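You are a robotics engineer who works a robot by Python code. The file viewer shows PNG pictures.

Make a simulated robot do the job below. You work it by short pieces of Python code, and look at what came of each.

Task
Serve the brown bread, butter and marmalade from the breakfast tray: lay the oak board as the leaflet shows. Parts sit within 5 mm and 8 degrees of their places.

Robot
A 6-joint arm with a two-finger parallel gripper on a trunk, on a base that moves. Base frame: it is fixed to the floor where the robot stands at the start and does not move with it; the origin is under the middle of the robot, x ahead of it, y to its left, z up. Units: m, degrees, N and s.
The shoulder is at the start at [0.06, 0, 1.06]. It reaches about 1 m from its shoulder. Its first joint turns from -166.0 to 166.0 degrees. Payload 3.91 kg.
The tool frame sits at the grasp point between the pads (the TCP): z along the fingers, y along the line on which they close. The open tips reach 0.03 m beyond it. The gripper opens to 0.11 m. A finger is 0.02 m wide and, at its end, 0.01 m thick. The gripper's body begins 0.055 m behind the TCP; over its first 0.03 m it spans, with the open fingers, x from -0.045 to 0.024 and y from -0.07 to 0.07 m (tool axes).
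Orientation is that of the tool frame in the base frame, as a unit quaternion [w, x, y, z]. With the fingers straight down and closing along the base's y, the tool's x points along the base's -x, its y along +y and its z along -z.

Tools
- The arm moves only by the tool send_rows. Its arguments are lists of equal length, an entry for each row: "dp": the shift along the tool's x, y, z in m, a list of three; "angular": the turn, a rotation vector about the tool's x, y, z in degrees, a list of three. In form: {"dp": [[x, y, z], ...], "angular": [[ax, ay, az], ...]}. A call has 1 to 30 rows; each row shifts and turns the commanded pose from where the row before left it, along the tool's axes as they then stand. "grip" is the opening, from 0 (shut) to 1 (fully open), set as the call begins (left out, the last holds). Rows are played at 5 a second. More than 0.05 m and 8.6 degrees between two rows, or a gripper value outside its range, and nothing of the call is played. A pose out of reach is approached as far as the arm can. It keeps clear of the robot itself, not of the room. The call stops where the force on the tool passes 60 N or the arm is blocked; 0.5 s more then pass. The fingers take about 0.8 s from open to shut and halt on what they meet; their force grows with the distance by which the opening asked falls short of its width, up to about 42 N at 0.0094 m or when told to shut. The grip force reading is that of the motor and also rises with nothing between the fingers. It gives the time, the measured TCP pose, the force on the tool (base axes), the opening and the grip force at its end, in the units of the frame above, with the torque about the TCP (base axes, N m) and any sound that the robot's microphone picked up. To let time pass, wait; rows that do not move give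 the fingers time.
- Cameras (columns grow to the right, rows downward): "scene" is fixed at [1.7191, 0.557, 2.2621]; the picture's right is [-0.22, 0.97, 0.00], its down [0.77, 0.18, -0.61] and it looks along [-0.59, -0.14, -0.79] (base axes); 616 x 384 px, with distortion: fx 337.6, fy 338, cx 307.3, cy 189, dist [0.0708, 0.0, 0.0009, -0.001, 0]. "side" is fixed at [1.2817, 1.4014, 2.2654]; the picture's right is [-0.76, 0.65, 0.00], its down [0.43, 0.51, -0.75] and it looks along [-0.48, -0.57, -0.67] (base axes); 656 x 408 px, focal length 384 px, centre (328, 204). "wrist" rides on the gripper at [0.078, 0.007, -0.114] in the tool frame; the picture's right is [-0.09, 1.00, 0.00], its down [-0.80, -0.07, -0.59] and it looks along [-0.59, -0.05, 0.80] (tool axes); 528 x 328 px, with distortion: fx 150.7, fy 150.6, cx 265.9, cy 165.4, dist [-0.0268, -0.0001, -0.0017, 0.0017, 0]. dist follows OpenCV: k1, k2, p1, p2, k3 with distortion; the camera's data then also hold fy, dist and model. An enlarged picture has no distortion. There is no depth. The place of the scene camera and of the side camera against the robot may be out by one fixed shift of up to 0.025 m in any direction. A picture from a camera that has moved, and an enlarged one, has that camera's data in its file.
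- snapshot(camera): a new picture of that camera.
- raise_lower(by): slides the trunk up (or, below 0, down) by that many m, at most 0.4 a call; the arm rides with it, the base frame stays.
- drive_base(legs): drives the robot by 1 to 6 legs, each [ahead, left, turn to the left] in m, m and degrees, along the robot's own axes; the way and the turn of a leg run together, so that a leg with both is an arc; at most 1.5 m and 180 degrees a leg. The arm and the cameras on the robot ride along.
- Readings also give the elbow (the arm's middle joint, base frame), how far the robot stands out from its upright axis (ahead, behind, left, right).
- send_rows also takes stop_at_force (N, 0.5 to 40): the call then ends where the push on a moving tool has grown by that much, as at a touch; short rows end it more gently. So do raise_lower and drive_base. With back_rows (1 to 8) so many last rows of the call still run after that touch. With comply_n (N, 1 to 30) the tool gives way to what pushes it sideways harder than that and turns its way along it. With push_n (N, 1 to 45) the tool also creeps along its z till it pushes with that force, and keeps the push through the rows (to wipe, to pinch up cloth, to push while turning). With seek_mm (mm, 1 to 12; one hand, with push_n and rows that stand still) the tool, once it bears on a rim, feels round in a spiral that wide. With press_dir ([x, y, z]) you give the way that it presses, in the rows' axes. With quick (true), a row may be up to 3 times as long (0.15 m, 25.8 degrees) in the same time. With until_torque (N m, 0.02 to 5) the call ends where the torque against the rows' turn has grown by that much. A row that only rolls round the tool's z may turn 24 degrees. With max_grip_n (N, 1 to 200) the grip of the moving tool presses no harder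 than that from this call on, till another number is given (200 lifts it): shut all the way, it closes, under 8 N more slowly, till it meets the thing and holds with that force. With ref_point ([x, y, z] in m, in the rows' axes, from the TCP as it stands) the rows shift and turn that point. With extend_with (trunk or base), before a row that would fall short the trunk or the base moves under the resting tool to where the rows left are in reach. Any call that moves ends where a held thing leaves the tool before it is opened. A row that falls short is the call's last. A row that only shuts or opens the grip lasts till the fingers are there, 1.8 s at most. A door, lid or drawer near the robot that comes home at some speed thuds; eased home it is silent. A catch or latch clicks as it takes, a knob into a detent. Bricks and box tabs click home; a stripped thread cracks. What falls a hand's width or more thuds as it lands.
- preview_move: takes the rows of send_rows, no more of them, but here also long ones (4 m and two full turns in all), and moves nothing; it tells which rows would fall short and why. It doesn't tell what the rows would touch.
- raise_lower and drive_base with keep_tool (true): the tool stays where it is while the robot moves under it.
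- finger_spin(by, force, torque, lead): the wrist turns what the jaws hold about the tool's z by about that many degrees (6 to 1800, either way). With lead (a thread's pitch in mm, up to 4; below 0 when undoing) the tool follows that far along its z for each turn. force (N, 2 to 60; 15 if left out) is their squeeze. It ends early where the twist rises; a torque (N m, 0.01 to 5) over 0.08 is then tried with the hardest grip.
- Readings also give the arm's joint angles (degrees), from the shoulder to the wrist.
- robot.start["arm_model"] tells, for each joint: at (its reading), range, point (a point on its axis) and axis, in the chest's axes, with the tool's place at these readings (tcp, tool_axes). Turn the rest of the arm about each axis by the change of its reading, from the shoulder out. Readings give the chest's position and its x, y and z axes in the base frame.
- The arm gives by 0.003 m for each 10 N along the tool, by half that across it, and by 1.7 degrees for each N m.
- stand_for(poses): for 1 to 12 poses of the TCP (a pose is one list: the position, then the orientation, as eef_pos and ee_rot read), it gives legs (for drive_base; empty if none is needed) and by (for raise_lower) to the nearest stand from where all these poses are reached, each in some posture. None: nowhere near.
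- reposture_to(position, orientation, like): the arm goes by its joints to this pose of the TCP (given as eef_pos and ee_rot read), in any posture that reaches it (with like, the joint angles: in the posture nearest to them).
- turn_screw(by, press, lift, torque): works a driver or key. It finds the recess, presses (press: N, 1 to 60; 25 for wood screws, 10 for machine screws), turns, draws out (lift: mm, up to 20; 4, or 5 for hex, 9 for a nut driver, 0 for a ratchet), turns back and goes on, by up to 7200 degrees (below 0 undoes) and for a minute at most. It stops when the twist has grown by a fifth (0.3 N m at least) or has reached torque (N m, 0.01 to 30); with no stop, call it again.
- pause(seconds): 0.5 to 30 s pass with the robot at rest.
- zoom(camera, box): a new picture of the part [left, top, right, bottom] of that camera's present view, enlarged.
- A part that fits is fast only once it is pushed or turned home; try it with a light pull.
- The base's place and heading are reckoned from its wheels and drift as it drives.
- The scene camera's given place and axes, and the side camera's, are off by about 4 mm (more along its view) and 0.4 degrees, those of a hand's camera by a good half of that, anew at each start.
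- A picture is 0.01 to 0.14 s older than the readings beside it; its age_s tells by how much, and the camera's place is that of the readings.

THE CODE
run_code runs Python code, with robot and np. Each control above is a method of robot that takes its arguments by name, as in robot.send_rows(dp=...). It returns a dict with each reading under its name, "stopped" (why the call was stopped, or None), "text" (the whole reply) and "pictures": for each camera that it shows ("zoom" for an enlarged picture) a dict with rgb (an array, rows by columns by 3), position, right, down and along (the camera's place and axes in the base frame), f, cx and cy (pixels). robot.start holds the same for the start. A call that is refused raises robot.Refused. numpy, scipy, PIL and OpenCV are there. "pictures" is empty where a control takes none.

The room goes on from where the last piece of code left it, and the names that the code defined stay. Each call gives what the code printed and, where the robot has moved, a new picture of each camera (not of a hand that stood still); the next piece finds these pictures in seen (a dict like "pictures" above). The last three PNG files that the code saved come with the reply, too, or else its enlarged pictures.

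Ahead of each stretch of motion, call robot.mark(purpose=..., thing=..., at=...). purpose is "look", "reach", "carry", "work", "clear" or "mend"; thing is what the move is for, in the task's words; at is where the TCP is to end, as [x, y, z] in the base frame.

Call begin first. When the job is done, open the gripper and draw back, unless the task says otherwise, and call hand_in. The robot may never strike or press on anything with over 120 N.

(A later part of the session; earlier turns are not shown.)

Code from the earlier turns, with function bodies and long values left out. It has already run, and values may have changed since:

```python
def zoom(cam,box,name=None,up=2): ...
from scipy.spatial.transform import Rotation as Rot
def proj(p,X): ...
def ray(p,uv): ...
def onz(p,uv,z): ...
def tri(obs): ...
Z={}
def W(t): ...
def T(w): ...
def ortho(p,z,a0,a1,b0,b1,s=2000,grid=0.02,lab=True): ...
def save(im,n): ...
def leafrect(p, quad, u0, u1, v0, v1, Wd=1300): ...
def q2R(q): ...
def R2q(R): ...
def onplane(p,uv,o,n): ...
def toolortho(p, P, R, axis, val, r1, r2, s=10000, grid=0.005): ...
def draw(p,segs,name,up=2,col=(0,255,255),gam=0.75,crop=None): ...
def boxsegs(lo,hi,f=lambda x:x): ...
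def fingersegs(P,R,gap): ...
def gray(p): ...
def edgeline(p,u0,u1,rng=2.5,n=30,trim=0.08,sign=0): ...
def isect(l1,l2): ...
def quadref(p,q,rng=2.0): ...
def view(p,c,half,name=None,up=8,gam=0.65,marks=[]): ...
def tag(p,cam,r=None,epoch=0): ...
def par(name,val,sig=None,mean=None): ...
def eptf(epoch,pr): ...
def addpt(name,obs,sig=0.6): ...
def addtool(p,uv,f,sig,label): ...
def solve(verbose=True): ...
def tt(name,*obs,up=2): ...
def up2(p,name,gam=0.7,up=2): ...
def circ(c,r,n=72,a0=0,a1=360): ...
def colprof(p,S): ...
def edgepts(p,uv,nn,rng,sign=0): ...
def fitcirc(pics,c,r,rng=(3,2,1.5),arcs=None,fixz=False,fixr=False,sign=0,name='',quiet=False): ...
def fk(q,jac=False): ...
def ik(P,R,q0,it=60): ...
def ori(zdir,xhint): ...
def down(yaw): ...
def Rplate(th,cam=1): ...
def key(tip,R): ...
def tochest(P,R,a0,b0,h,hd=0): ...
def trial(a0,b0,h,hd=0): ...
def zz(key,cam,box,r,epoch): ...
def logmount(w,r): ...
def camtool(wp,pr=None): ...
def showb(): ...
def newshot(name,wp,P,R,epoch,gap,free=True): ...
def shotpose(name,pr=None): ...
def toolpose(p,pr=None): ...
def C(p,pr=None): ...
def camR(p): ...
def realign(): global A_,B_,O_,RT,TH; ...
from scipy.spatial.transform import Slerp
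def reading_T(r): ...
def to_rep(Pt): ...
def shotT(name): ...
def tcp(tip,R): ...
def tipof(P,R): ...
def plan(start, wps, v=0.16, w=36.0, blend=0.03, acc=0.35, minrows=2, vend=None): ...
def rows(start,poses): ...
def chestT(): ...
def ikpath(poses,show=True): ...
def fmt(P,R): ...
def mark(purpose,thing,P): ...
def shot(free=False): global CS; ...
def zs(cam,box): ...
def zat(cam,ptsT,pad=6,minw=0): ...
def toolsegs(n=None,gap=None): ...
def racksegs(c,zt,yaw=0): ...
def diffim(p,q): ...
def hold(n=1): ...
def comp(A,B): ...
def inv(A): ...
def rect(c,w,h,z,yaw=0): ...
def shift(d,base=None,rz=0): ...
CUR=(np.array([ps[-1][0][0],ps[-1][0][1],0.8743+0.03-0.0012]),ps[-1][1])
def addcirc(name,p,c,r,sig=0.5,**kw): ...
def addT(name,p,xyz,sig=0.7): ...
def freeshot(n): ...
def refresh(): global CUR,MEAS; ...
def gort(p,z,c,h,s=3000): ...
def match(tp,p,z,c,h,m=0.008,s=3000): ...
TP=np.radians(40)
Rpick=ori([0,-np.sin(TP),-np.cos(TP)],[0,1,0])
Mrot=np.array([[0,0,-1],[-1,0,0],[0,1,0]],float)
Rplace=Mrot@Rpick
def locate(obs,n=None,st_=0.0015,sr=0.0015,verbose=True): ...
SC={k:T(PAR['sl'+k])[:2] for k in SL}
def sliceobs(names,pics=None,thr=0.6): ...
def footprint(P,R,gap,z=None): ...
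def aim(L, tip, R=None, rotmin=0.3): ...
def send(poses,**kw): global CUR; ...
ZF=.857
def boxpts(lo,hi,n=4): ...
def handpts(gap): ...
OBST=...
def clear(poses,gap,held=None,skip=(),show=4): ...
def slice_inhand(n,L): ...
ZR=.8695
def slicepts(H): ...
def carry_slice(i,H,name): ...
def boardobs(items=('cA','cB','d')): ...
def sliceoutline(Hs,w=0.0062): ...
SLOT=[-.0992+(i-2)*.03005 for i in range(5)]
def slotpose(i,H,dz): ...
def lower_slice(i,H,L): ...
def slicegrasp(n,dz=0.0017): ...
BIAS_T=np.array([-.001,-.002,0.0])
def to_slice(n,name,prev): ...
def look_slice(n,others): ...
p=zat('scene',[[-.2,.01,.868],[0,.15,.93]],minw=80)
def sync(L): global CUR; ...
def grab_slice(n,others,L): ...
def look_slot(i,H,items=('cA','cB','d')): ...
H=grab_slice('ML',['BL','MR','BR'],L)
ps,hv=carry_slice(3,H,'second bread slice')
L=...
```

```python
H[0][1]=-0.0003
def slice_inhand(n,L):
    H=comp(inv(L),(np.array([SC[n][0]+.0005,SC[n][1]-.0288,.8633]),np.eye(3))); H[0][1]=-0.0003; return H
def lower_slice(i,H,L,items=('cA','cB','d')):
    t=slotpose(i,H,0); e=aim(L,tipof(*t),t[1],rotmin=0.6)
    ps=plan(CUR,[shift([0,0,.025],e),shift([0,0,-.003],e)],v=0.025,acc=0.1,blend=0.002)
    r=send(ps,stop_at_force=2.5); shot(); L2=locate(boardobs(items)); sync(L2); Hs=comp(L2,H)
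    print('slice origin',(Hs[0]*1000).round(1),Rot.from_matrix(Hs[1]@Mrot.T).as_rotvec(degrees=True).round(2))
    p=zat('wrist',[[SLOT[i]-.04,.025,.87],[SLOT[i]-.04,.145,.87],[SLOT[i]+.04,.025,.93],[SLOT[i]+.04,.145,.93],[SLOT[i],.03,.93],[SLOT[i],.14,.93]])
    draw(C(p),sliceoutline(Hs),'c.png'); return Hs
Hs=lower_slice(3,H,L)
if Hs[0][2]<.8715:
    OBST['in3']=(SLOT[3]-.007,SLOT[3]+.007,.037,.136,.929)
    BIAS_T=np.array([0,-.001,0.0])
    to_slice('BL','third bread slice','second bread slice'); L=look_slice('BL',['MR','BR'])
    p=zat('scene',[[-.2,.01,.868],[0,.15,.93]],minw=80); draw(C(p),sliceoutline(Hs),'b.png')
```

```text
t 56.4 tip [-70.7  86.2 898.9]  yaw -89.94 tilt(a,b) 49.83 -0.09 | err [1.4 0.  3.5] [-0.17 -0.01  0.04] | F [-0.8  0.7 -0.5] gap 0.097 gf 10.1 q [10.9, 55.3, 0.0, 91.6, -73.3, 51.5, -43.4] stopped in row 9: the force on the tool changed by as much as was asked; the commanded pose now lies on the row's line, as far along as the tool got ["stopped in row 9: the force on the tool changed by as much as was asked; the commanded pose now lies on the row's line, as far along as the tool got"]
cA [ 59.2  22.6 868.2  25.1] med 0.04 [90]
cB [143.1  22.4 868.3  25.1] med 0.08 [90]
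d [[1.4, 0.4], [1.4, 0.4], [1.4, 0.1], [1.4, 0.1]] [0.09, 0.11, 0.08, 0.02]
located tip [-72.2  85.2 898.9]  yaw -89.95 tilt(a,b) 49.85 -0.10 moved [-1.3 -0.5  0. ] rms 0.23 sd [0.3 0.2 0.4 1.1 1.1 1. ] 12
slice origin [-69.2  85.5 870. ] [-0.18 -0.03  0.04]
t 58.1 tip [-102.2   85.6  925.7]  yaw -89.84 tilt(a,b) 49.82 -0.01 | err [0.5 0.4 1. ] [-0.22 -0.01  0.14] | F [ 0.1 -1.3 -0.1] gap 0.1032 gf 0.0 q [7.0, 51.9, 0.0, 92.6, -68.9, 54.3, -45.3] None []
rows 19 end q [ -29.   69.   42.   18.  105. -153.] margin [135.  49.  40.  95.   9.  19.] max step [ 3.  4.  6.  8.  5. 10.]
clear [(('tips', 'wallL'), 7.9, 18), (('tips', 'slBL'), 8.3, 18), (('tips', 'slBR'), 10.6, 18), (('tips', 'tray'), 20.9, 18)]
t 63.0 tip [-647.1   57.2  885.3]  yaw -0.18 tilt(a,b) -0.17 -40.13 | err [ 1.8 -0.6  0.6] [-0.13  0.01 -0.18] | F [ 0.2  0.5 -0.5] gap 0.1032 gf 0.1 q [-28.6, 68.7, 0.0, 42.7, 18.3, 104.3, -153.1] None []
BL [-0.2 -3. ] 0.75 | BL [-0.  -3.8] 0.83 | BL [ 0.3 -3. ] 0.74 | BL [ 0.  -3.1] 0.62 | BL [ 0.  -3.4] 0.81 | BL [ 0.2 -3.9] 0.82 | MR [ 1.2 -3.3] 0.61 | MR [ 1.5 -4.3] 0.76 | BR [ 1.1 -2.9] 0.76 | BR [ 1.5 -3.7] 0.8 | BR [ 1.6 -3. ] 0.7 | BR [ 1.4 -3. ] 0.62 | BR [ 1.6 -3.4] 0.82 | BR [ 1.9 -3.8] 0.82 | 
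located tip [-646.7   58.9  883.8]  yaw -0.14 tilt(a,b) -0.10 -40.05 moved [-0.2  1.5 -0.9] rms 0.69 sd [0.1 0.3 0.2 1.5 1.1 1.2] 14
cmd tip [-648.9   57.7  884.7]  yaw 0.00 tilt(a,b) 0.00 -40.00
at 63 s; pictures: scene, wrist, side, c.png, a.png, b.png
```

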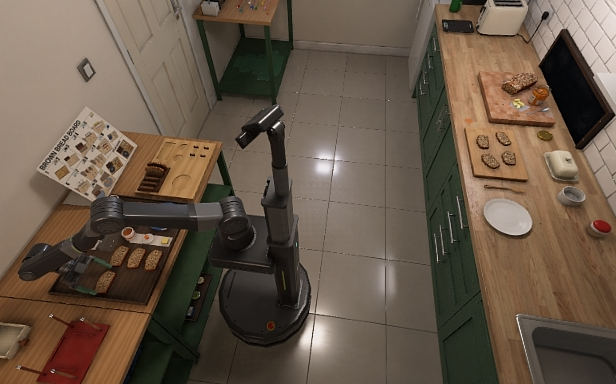

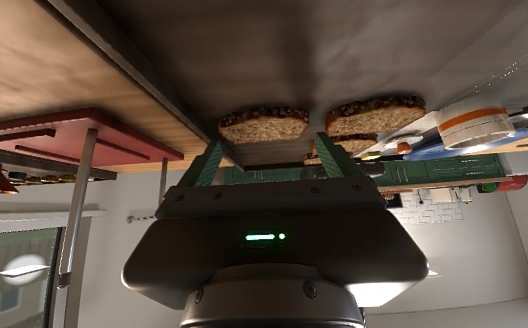

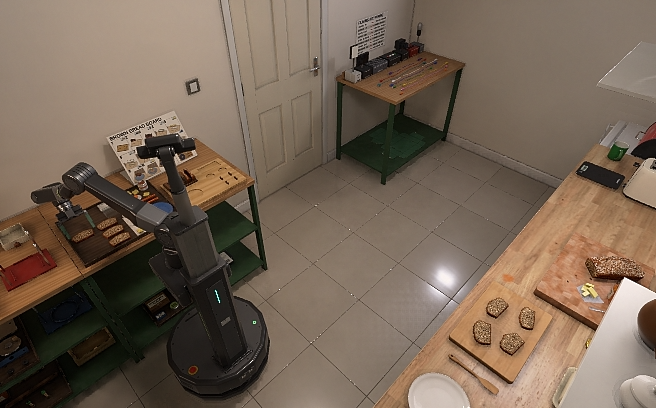

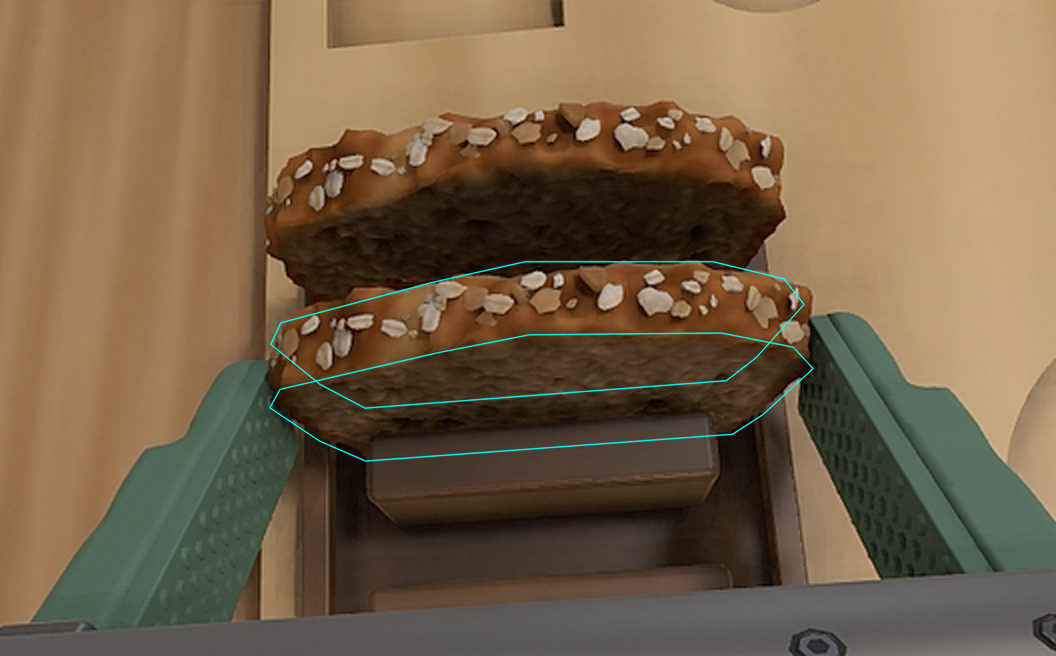

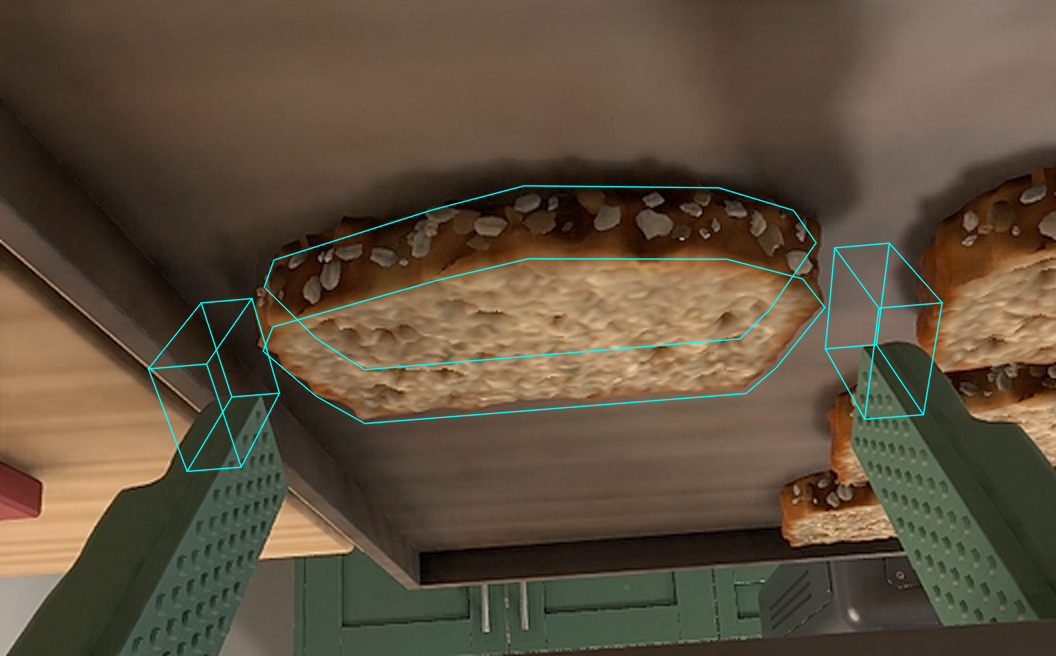

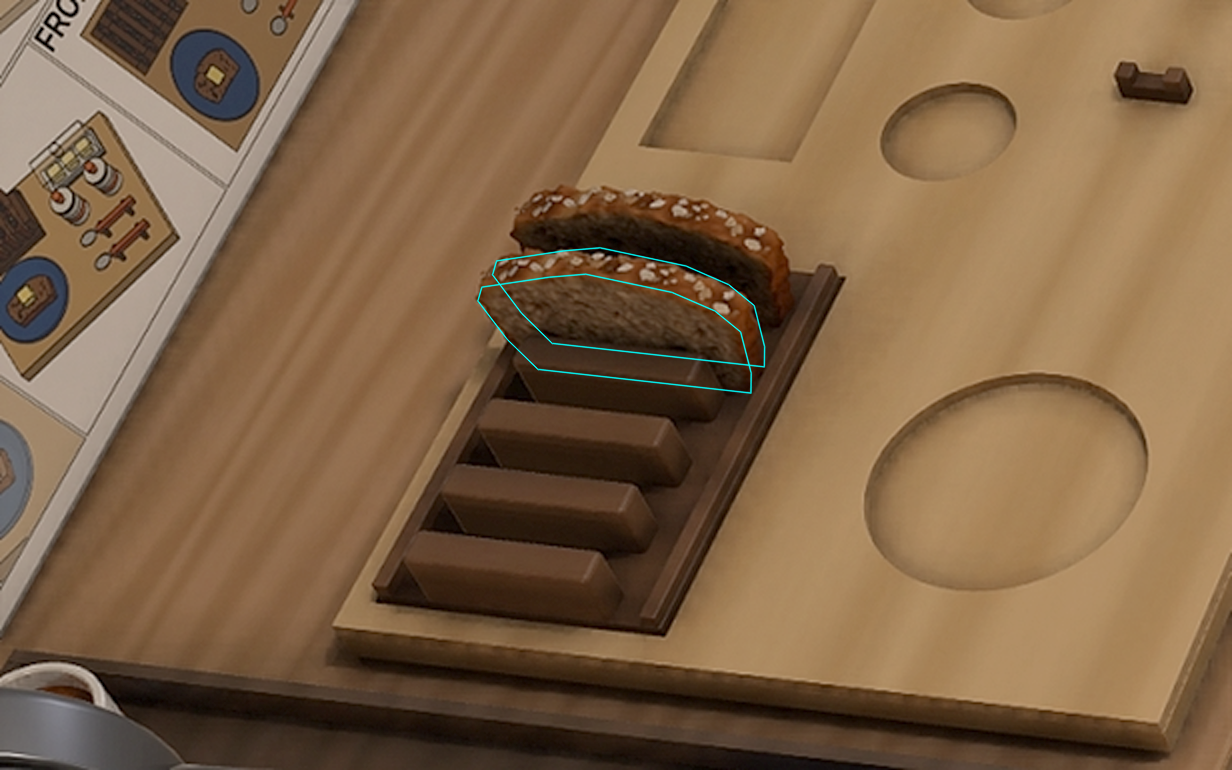

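```python
H=grab_slice('BL',['MR','BR'],L); print(H[0].round(4))
ps,hv=carry_slice(2,H,'third bread slice')
if clear(ps[3:],.097,slicepts(H))>0.004:
    r=send(ps); L=look_slot(2,H)
```

```text
t 64.5 tip [-650.2   56.4  865.1]  yaw -0.18 tilt(a,b) -0.17 -40.13 | err [-1.3 -2.3  0.4] [-0.13  0.01 -0.18] | F [ 0.5 -0.3 -0.3] gap 0.1032 gf 0.1 q [-28.8, 70.5, 0.0, 42.3, 18.3, 103.0, -153.3] None []
t 65.5 tip [-649.7   56.6  865.4]  yaw -0.23 tilt(a,b) -0.11 -40.24 | err [-0.8 -2.1  0.6] [-0.24 -0.08 -0.23] | F [-0.4 -0.3 -0.9] gap 0.0972 gf 10.4 q [-28.8, 70.5, 0.0, 42.1, 18.3, 103.2, -153.2] None ['mean force: [-0.1, -0.13, 0.07]']
MR [-0.4 -4.2] 0.7 | BR [-0.7 -2.7] 0.66 | BR [-0.5 -3.5] 0.75 | BR [-0.8 -2.7] 0.63 | BR [-0.5 -3.4] 0.77 | BR [-0.3 -3.6] 0.77 | 
located tip [-648.8   59.   865.1]  yaw -0.18 tilt(a,b) -0.09 -40.18 moved [ 1.1  2.5 -0.3] rms 0.72 sd [0.8 0.8 0.4 1.4 1.5 1.6] 6
[-0.0211 -0.0003  0.0501]
tip [-101.    86.1  926.6]  yaw -90.07 tilt(a,b) 49.82 0.10
rows 23 end q [  7.  52.  92. -69.  54. -45.] margin [135.  48.  40.  95.   8.  19.] max step [3. 4. 5. 7. 5. 9.]
clear [(('held', 'rack'), 6.0, 19), (('held', 'in3'), 16.5, 18), (('tips', 'in3'), 18.6, 19), (('held', 'board'), 29.3, 19)]
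t 71.2 tip [-103.3   84.4  928. ]  yaw -89.85 tilt(a,b) 49.61 0.50 | err [-2.3 -1.7  1.5] [0.15 0.21 0.21] | F [-0.4 -0.2 -0.9] gap 0.0972 gf 10.5 q [7.0, 51.4, 0.0, 93.0, -69.0, 54.0, -44.8] None []
cA [ 59.4  22.3 868.2  25.1] med 0.04 [90]
cB [143.2  22.2 868.3  25.2] med 0.06 [90]
d [[1.2, 0.3], [1.4, 0.2], [1.6, 0.1], [1.5, 0.1]] [0.05, 0.05, 0.06, 0.06]
located tip [-104.6   84.   927.8]  yaw -89.88 tilt(a,b) 49.70 0.46 moved [-1.  -0.2 -0.3] rms 0.16 sd [0.3 0.3 0.4 1.1 1.1 0.9] 12
cmd tip [-101.    86.1  926.6]  yaw -90.07 tilt(a,b) 49.82 0.10
slice origin [-102.8   84.5  898.8] slot -0.0992 [0.14 0.11 0.18]
at 71 s; pictures: scene, wrist, side, a.png
```

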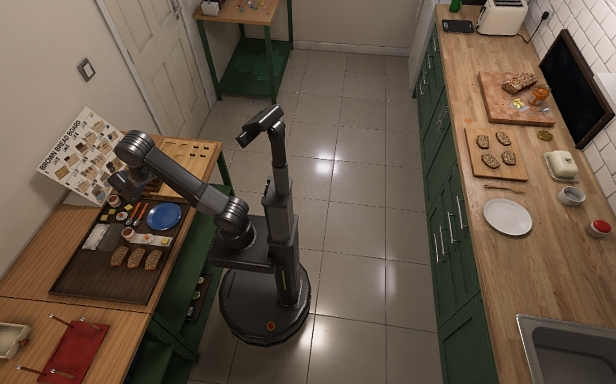

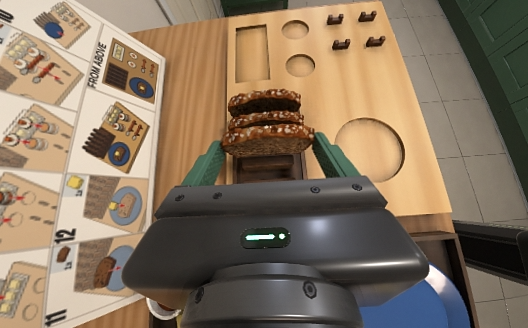

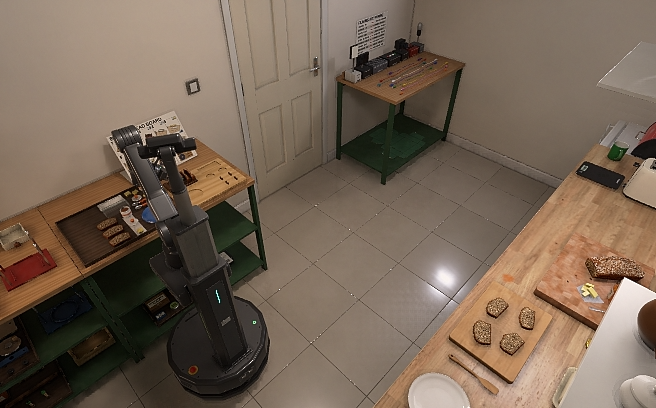

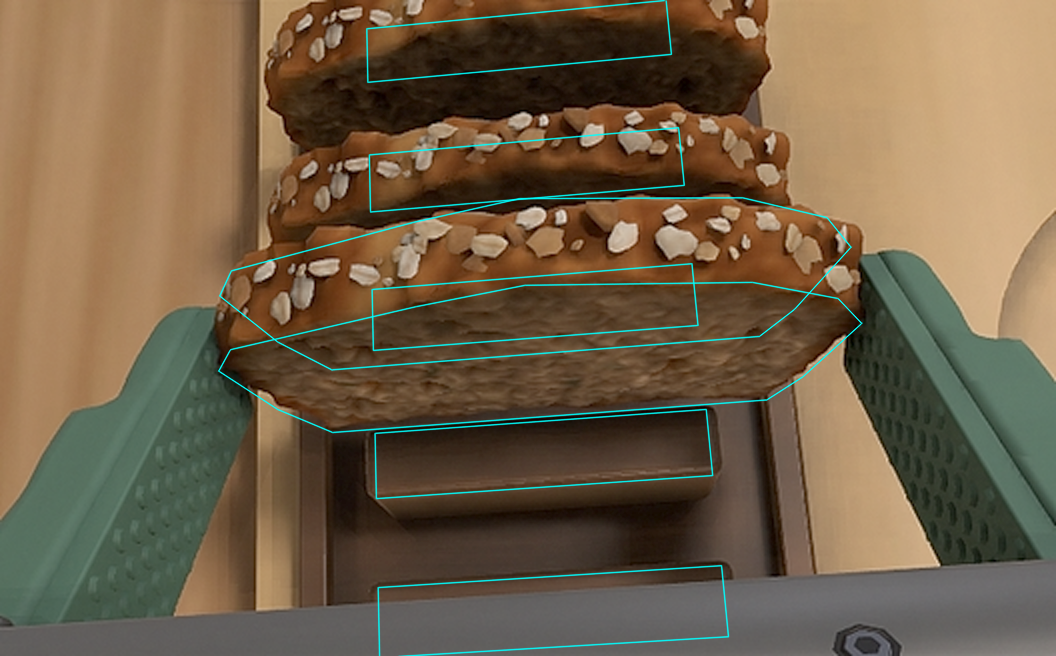

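```python
Hs=lower_slice(2,H,L)
if Hs[0][2]<.8715:
    OBST['in2']=(SLOT[2]-.007,SLOT[2]+.007,.037,.136,.929)
    BIAS_T=np.array([-.0015,-.0013,0.0008])
    to_slice('FR','fourth bread slice','third bread slice'); L=look_slice('FR',['MR'])
    p=zat('scene',[[-.2,.01,.868],[0,.15,.93]],minw=80); draw(C(p),sliceoutline(Hs),'b.png')
```

```text
t 73.6 tip [-98.1  86.9 897. ]  yaw -89.75 tilt(a,b) 49.60 0.57 | err [2.9 0.8 1.5] [0.1  0.21 0.32] | F [ 0.2 -0.4 -0.1] gap 0.0972 gf 10.4 q [7.8, 54.9, 0.0, 92.5, -71.7, 52.6, -41.6] stopped in row 9: the force on the tool changed by as much as was asked; the commanded pose now lies on the row's line, as far along as the tool got ["stopped in row 9: the force on the tool changed by as much as was asked; the commanded pose now lies on the row's line, as far along as the tool got"]
cA [ 59.3  22.5 868.2  25.1] med 0.05 [90]
cB [143.1  22.6 868.3  25.1] med 0.11 [89]
d [[1.0, 0.1], [1.3, 0.3], [1.1, 0.4], [0.9, 0.2]] [0.05, 0.07, 0.1, 0.04]
located tip [-99.5  86.4 898.4]  yaw -89.88 tilt(a,b) 49.72 0.43 moved [-1.5 -0.2  0.3] rms 0.28 sd [0.3 0.3 0.4 1.2 1.1 1. ] 12
slice origin [-97.8  86.8 869.3] [0.11 0.1  0.19]
t 75.1 tip [-129.7   86.8  924.5]  yaw -89.80 tilt(a,b) 49.59 0.41 | err [0.4 0.5 0.3] [-0.    0.22  0.27] | F [-0.3 -0.2 -0. ] gap 0.103 gf 0.0 q [3.9, 51.8, 0.0, 93.1, -67.2, 55.5, -43.7] None []
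rows 19 end q [ -26.   51.   84.   16.   82. -163.] margin [138.  66.  55.  97.  30.   9.] max step [ 2.  3.  2.  7.  3. 10.]
clear [(('tips', 'slFR'), 8.8, 18), (('tips', 'in2'), 21.6, 0), (('tips', 'tray'), 21.7, 18), (('tips', 'rack'), 27.4, 1)]
t 80.0 tip [-531.6  -94.3  886.6]  yaw 0.00 tilt(a,b) 0.03 -39.90 | err [ 1.6 -0.6  1. ] [ 0.1  -0.02  0.  ] | F [-0.3  0.1 -0.3] gap 0.103 gf 0.1 q [-25.3, 51.0, 0.0, 84.1, 15.6, 82.4, -162.7] None []
FR [-1.  -3.4] 0.76 | FR [-0.9 -4.1] 0.86 | FR [-0.6 -3.3] 0.74 | FR [-0.7 -3.7] 0.82 | FR [-0.6 -4.1] 0.8 | MR [-0.8 -2.5] 0.82 | MR [-0.7 -3. ] 0.9 | MR [-0.4 -2.5] 0.84 | MR [-0.7 -2.4] 0.77 | MR [-0.7 -2.6] 0.87 | MR [-0.4 -3.1] 0.87 | 
located tip [-530.8  -92.1  885.4]  yaw 0.04 tilt(a,b) 0.06 -39.85 moved [ 0.7  1.9 -0.9] rms 0.63 sd [0.1 0.3 0.3 1.4 1.5 1.5] 11
cmd tip [-533.2  -93.7  885.5]  yaw 0.00 tilt(a,b) 0.00 -40.00
at 80 s; pictures: scene, wrist, side, c.png, a.png, b.png
```

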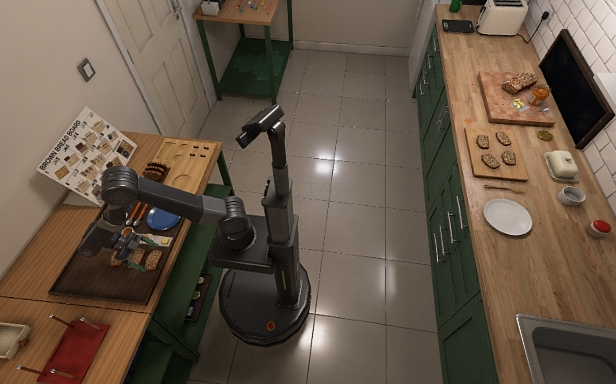

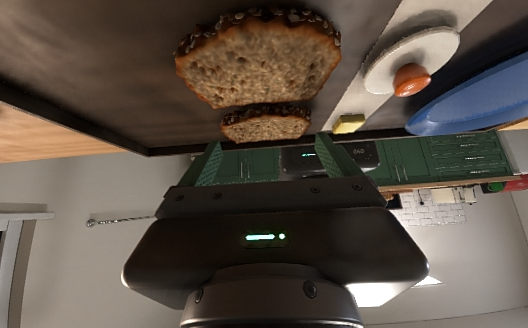

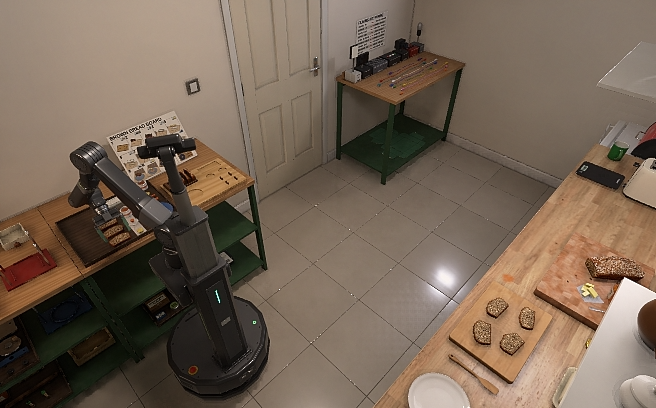

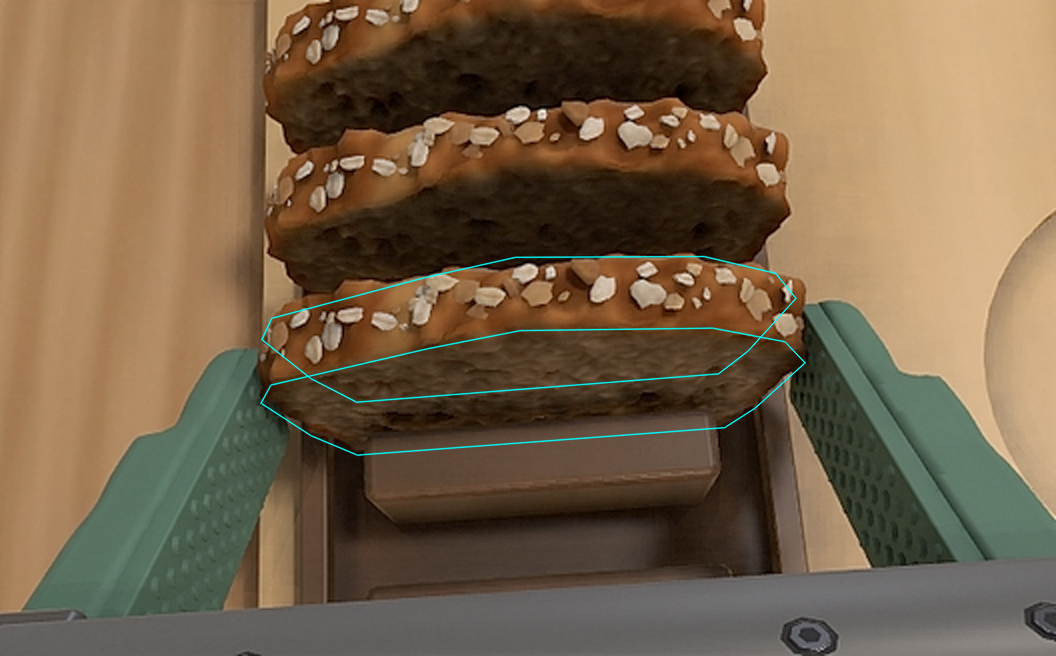

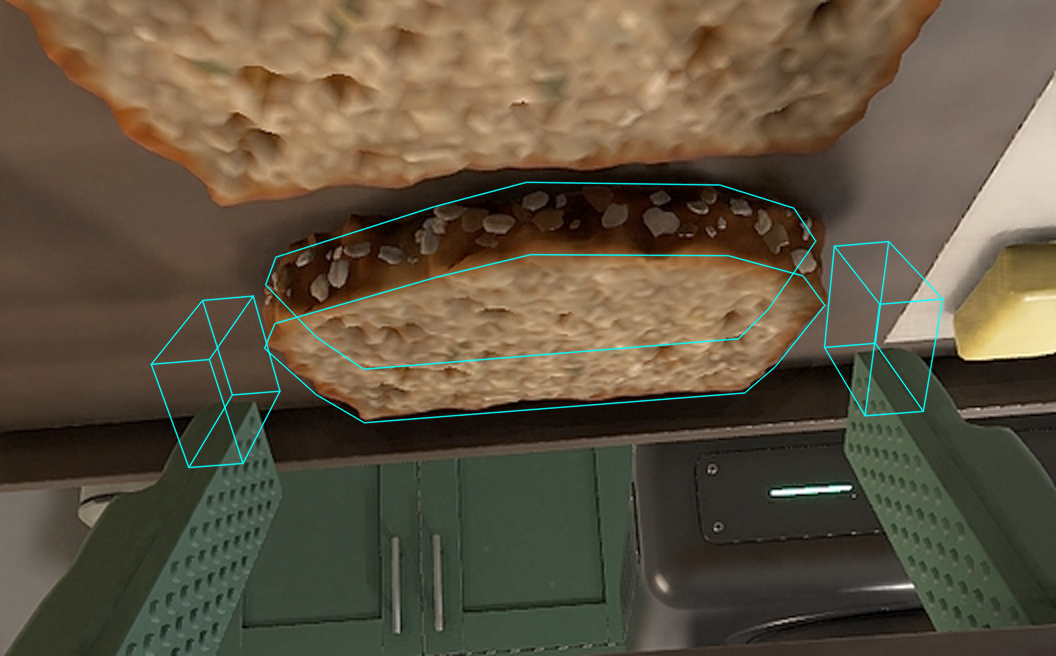

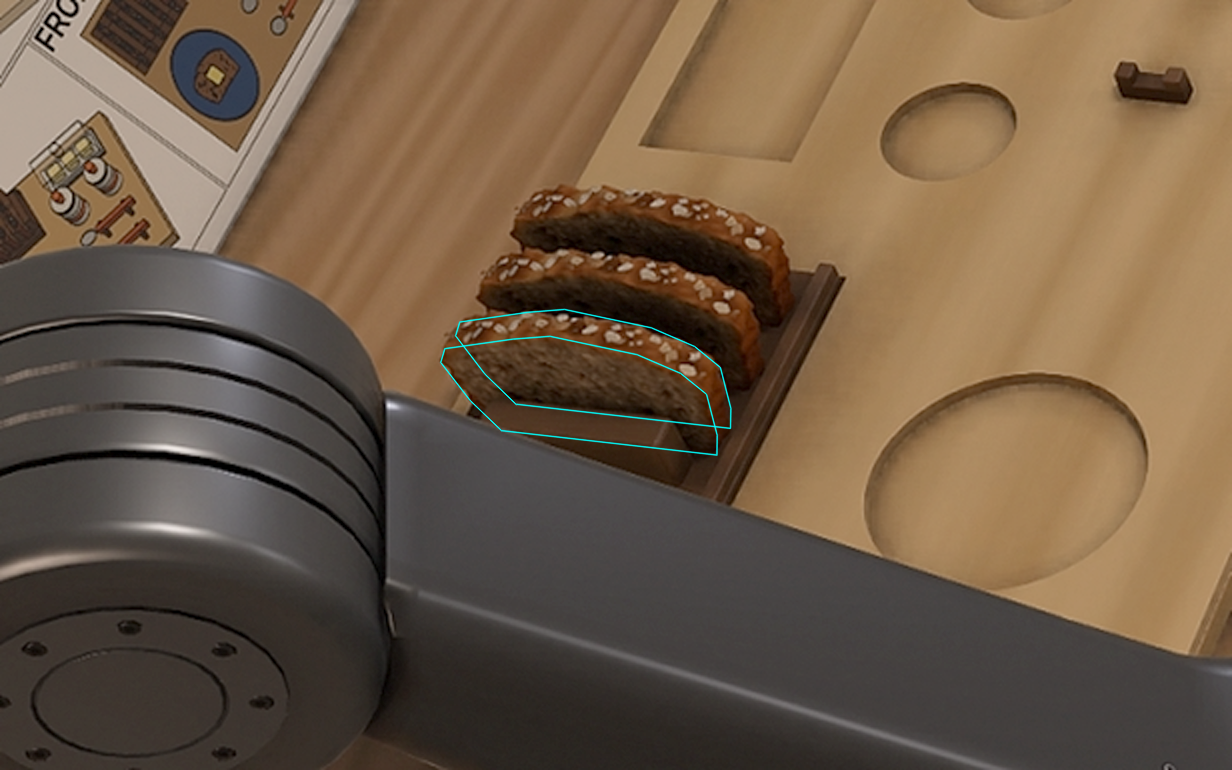

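```python
def aim(L,tip,R=None,rotmin=0.3,gain=0.75):
    Rc=CUR[1]
    if R is not None:
        e=Rot.from_matrix(R@L[1].T)
        if np.degrees(e.magnitude())>rotmin: Rc=e.as_matrix()@Rc
    d=np.array(tip)-tipof(*L); n=np.linalg.norm(d[:2])
    if n>1e-9: d[:2]*=(n-min(n*(1-gain),0.001))/n
    return (tcp(tipof(*CUR)+d,Rc),Rc)
BIAS_R=np.array([.0022,.001,-.0008])
def carry_slice(i,H,name):
    hv=shift(BIAS_R,slotpose(i,H,.028)); fin=slotpose(i,H,0)
    mark('carry',name,fin[0])
    up=shift([0,0,.075]); Rm=Slerp([0,1],Rot.from_matrix([Rpick,Rplace]))(0.5).as_matrix(); t0=tipof(*CUR); t1=tipof(*hv)
    mid=(tcp([(t0[0]+t1[0])/2,(t0[1]+t1[1])/2,.985],Rm),Rm)
    ps=plan(CUR,[up,mid,shift([0,0,.05],hv),hv],v=0.19,w=38,acc=0.3,blend=0.035); ikpath(ps); return ps,hv
H=grab_slice('FR',['MR'],L); print(H[0].round(4))
Z['w_plate_low']=zat('wrist',[[-.39,-.054,.874],[-.31,-.132,.874],[-.31,.024,.874],[-.33,-.054,.857],[-.39,-.0,.857]],pad=8)
up2(Z['w_plate_low'],'b.png',gam=0.5)
ps,hv=carry_slice(1,H,'fourth bread slice')
if clear(ps[3:],.097,slicepts(H))>0.004:
    r=send(ps); L=look_slot(1,H)
```

```text
t 81.6 tip [-531.9  -95.1  864.4]  yaw 0.00 tilt(a,b) 0.03 -39.90 | err [-0.5 -2.7 -0.4] [ 0.1  -0.02  0.  ] | F [ 0.2 -0.3  0.5] gap 0.103 gf 0.2 q [-25.4, 53.4, 0.0, 84.1, 15.7, 80.1, -163.3] None []
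t 82.5 tip [-531.6  -95.   864.2]  yaw 0.18 tilt(a,b) 0.18 -40.13 | err [-0.1 -2.7 -0.5] [-0.13 -0.03  0.18] | F [-0.7 -0.8  1.5] gap 0.097 gf 9.7 q [-25.3, 53.5, 0.0, 83.9, 15.8, 80.3, -163.4] None ['mean force: [0.34, 0.18, 1.42]']
MR [-1.2 -3.2] 0.77 | MR [-1.1 -3.8] 0.86 | MR [-0.7 -3.2] 0.77 | MR [-1.3 -3. ] 0.72 | MR [-1.1 -3.3] 0.87 | MR [-0.8 -3.8] 0.84 | 
located tip [-530.8  -92.4  863.9]  yaw 0.08 tilt(a,b) 0.11 -40.09 moved [ 1.   2.4 -0.7] rms 0.56 sd [0.1 0.5 0.4 1.5 1.5 1.5] 6
[-0.0216 -0.0003  0.049 ]
rows 23 end q [  4.  52.  93. -67.  56. -44.] margin [139.  64.  57.  97.  28.   9.] max step [2. 3. 1. 6. 3. 9.]
clear [(('held', 'rack'), 5.2, 19), (('held', 'in2'), 14.3, 18), (('tips', 'in2'), 15.1, 19), (('held', 'board'), 28.5, 19)]
t 88.2 tip [-129.1   85.4  925.8]  yaw -90.09 tilt(a,b) 49.57 -0.30 | err [-1.4 -1.9  0.3] [-0.11  0.35 -0.05] | F [ 0.4 -0.3 -0. ] gap 0.097 gf 9.9 q [3.9, 51.6, 0.0, 93.0, -66.7, 55.8, -44.4] None []
cA [ 60.2  21.2 868.2  25.2] med 0.05 [90]
cB [144.4  21.1 868.3  25.3] med 0.09 [90]
d [[1.9, -0.5], [2.1, -0.7], [2.7, -0.9], [2.7, -0.5]] [0.08, 0.1, 0.07, 0.13]
located tip [-130.1   85.8  925.2]  yaw -90.08 tilt(a,b) 49.56 -0.22 moved [-0.9  0.7 -1. ] rms 0.18 sd [0.3 0.3 0.5 1.1 1.1 0.9] 12
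cmd tip [-127.7   87.2  925.5]  yaw -90.04 tilt(a,b) 49.91 -0.13
slice origin [-129.7   86.1  896.4] slot -0.12925 [-0.05  0.35 -0.04]
at 88 s; pictures: scene, wrist, side, b.png, a.png
```

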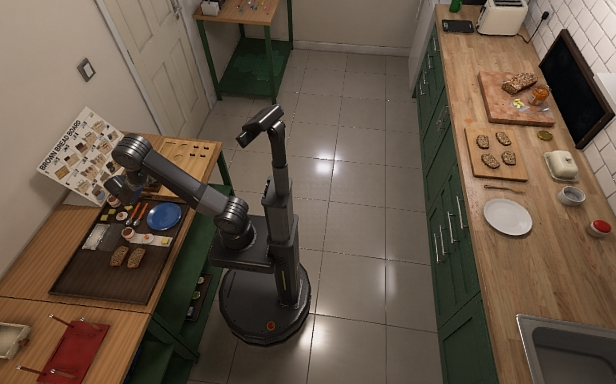

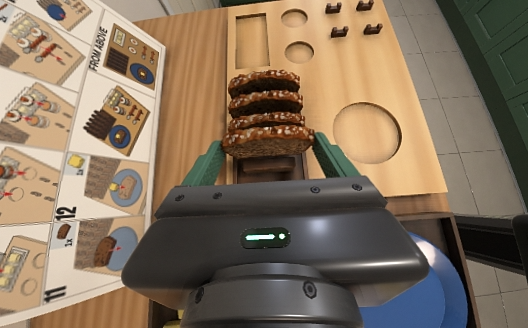

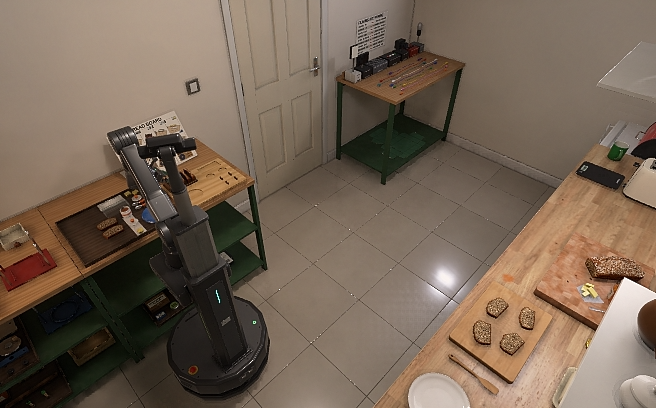

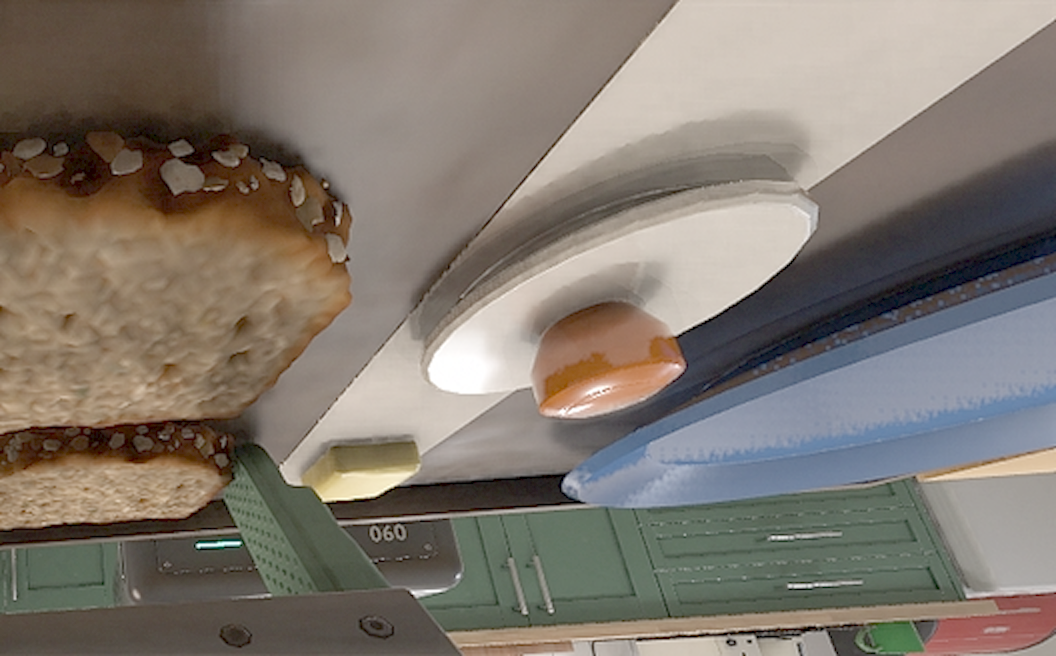

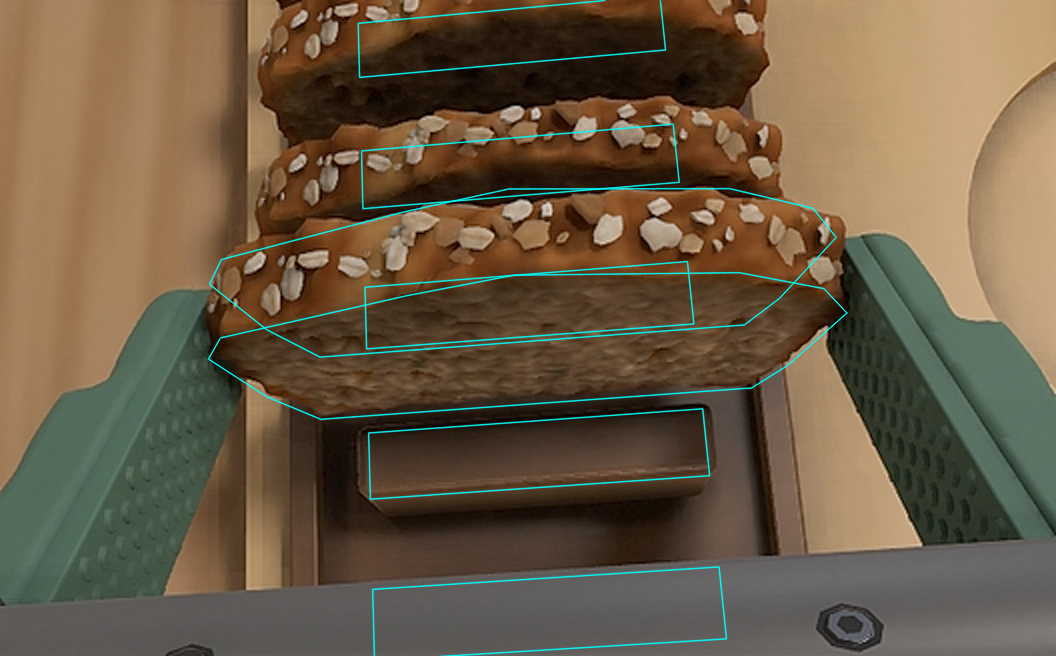

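```python
Hs=lower_slice(1,H,L)
clear([(tcp(slicegrasp('MR'),Rpick),Rpick)],.103,skip=('tray','slMR','table'),show=6)
if Hs[0][2]<.8715:
    OBST['in1']=(SLOT[1]-.007,SLOT[1]+.007,.037,.136,.929)
    BIAS_T=np.array([-.002,-.0015,0.0008])
    to_slice('MR','fifth bread slice','fourth bread slice'); L=look_slice('MR',['BR'])
    p=zat('scene',[[-.2,.01,.868],[0,.15,.93]],minw=80); draw(C(p),sliceoutline(Hs),'b.png')
```

```text
t 90.4 tip [-128.2   84.6  898.3]  yaw -90.15 tilt(a,b) 49.66 -0.47 | err [ 1.7 -1.5  3. ] [-0.22  0.25 -0.11] | F [ 0.1 -0.  -0.3] gap 0.097 gf 10.4 q [4.2, 54.5, 0.0, 93.4, -69.0, 54.4, -40.9] stopped in row 8: the force on the tool changed by as much as was asked; the commanded pose now lies on the row's line, as far along as the tool got ["stopped in row 8: the force on the tool changed by as much as was asked; the commanded pose now lies on the row's line, as far along as the tool got"]
cA [ 59.6  21.6 868.2  25.2] med 0.07 [90]
cB [143.5  21.5 868.3  25.2] med 0.05 [60]
d [[1.6, -0.4], [-1.7, -0.4], [-0.1, -0.7], [-3.7, -0.7]] [0.92, 0.09, 0.87, 0.04]
located tip [-129.6   85.1  898.4]  yaw -90.09 tilt(a,b) 49.66 -0.19 moved [-1.2  0.4 -0.2] rms 3.97 sd [0.4 0.3 0.4 2.9 1.1 1. ] 12
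slice origin [-129.1   85.3  869.6] [ 0.    0.25 -0.05]
clear [(('fing', 'pot1'), 13.8, 0), (('cam', 'cover'), 14.5, 0), (('body', 'pot1'), 19.0, 0), (('fing', 'slBR'), 21.4, 0), (('tips', 'slBR'), 23.4, 0), (('fing', 'lid1'), 25.8, 0)]
t 92.0 tip [-160.6   86.2  925.1]  yaw -90.15 tilt(a,b) 49.66 -0.47 | err [-0.4  1.1  0.9] [-0.22  0.25 -0.11] | F [-0.3  0.1 -0.3] gap 0.1029 gf 0.1 q [0.2, 51.5, 0.0, 93.5, -64.4, 57.6, -43.0] None []
rows 19 end q [ -22.   57.   70.   14.   91. -163.] margin [142.  61.  57. 100.  22.   9.] max step [ 2.  3.  3.  7.  4. 10.]
clear [(('tips', 'slMR'), 8.8, 18), (('tips', 'in1'), 21.5, 0), (('tips', 'tray'), 21.7, 18), (('fing', 'pot1'), 25.5, 18)]
t 96.8 tip [-534.1  -18.6  885.6]  yaw -0.08 tilt(a,b) -0.01 -39.88 | err [-0.5 -0.1  0. ] [ 0.12 -0.05 -0.08] | F [ 0.1 -0.5 -0.5] gap 0.1029 gf 0.1 q [-22.4, 57.2, 0.0, 69.6, 13.8, 91.0, -162.6] None []
MR [-1.1 -2.6] 0.74 | MR [-1.2 -3.3] 0.85 | MR [-0.9 -2.4] 0.74 | MR [-0.9 -2.7] 0.62 | MR [-1. -3.] 0.82 | MR [-1.  -3.4] 0.83 | BR [-1.  -2.2] 0.8 | BR [-1.  -2.7] 0.9 | BR [-0.9 -2.2] 0.82 | BR [-1.  -2.2] 0.78 | BR [-1.  -2.5] 0.88 | BR [-0.9 -2.8] 0.9 | 
located tip [-533.4  -15.7  885.4]  yaw -0.05 tilt(a,b) -0.02 -39.90 moved [ 1.   2.1 -0.3] rms 0.56 sd [0.1 0.3 0.3 1.4 1.5 1.2] 12
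cmd tip [-533.5  -18.4  885.5]  yaw 0.00 tilt(a,b) 0.00 -40.00
at 97 s; pictures: scene, wrist, side, c.png, a.png, b.png
```

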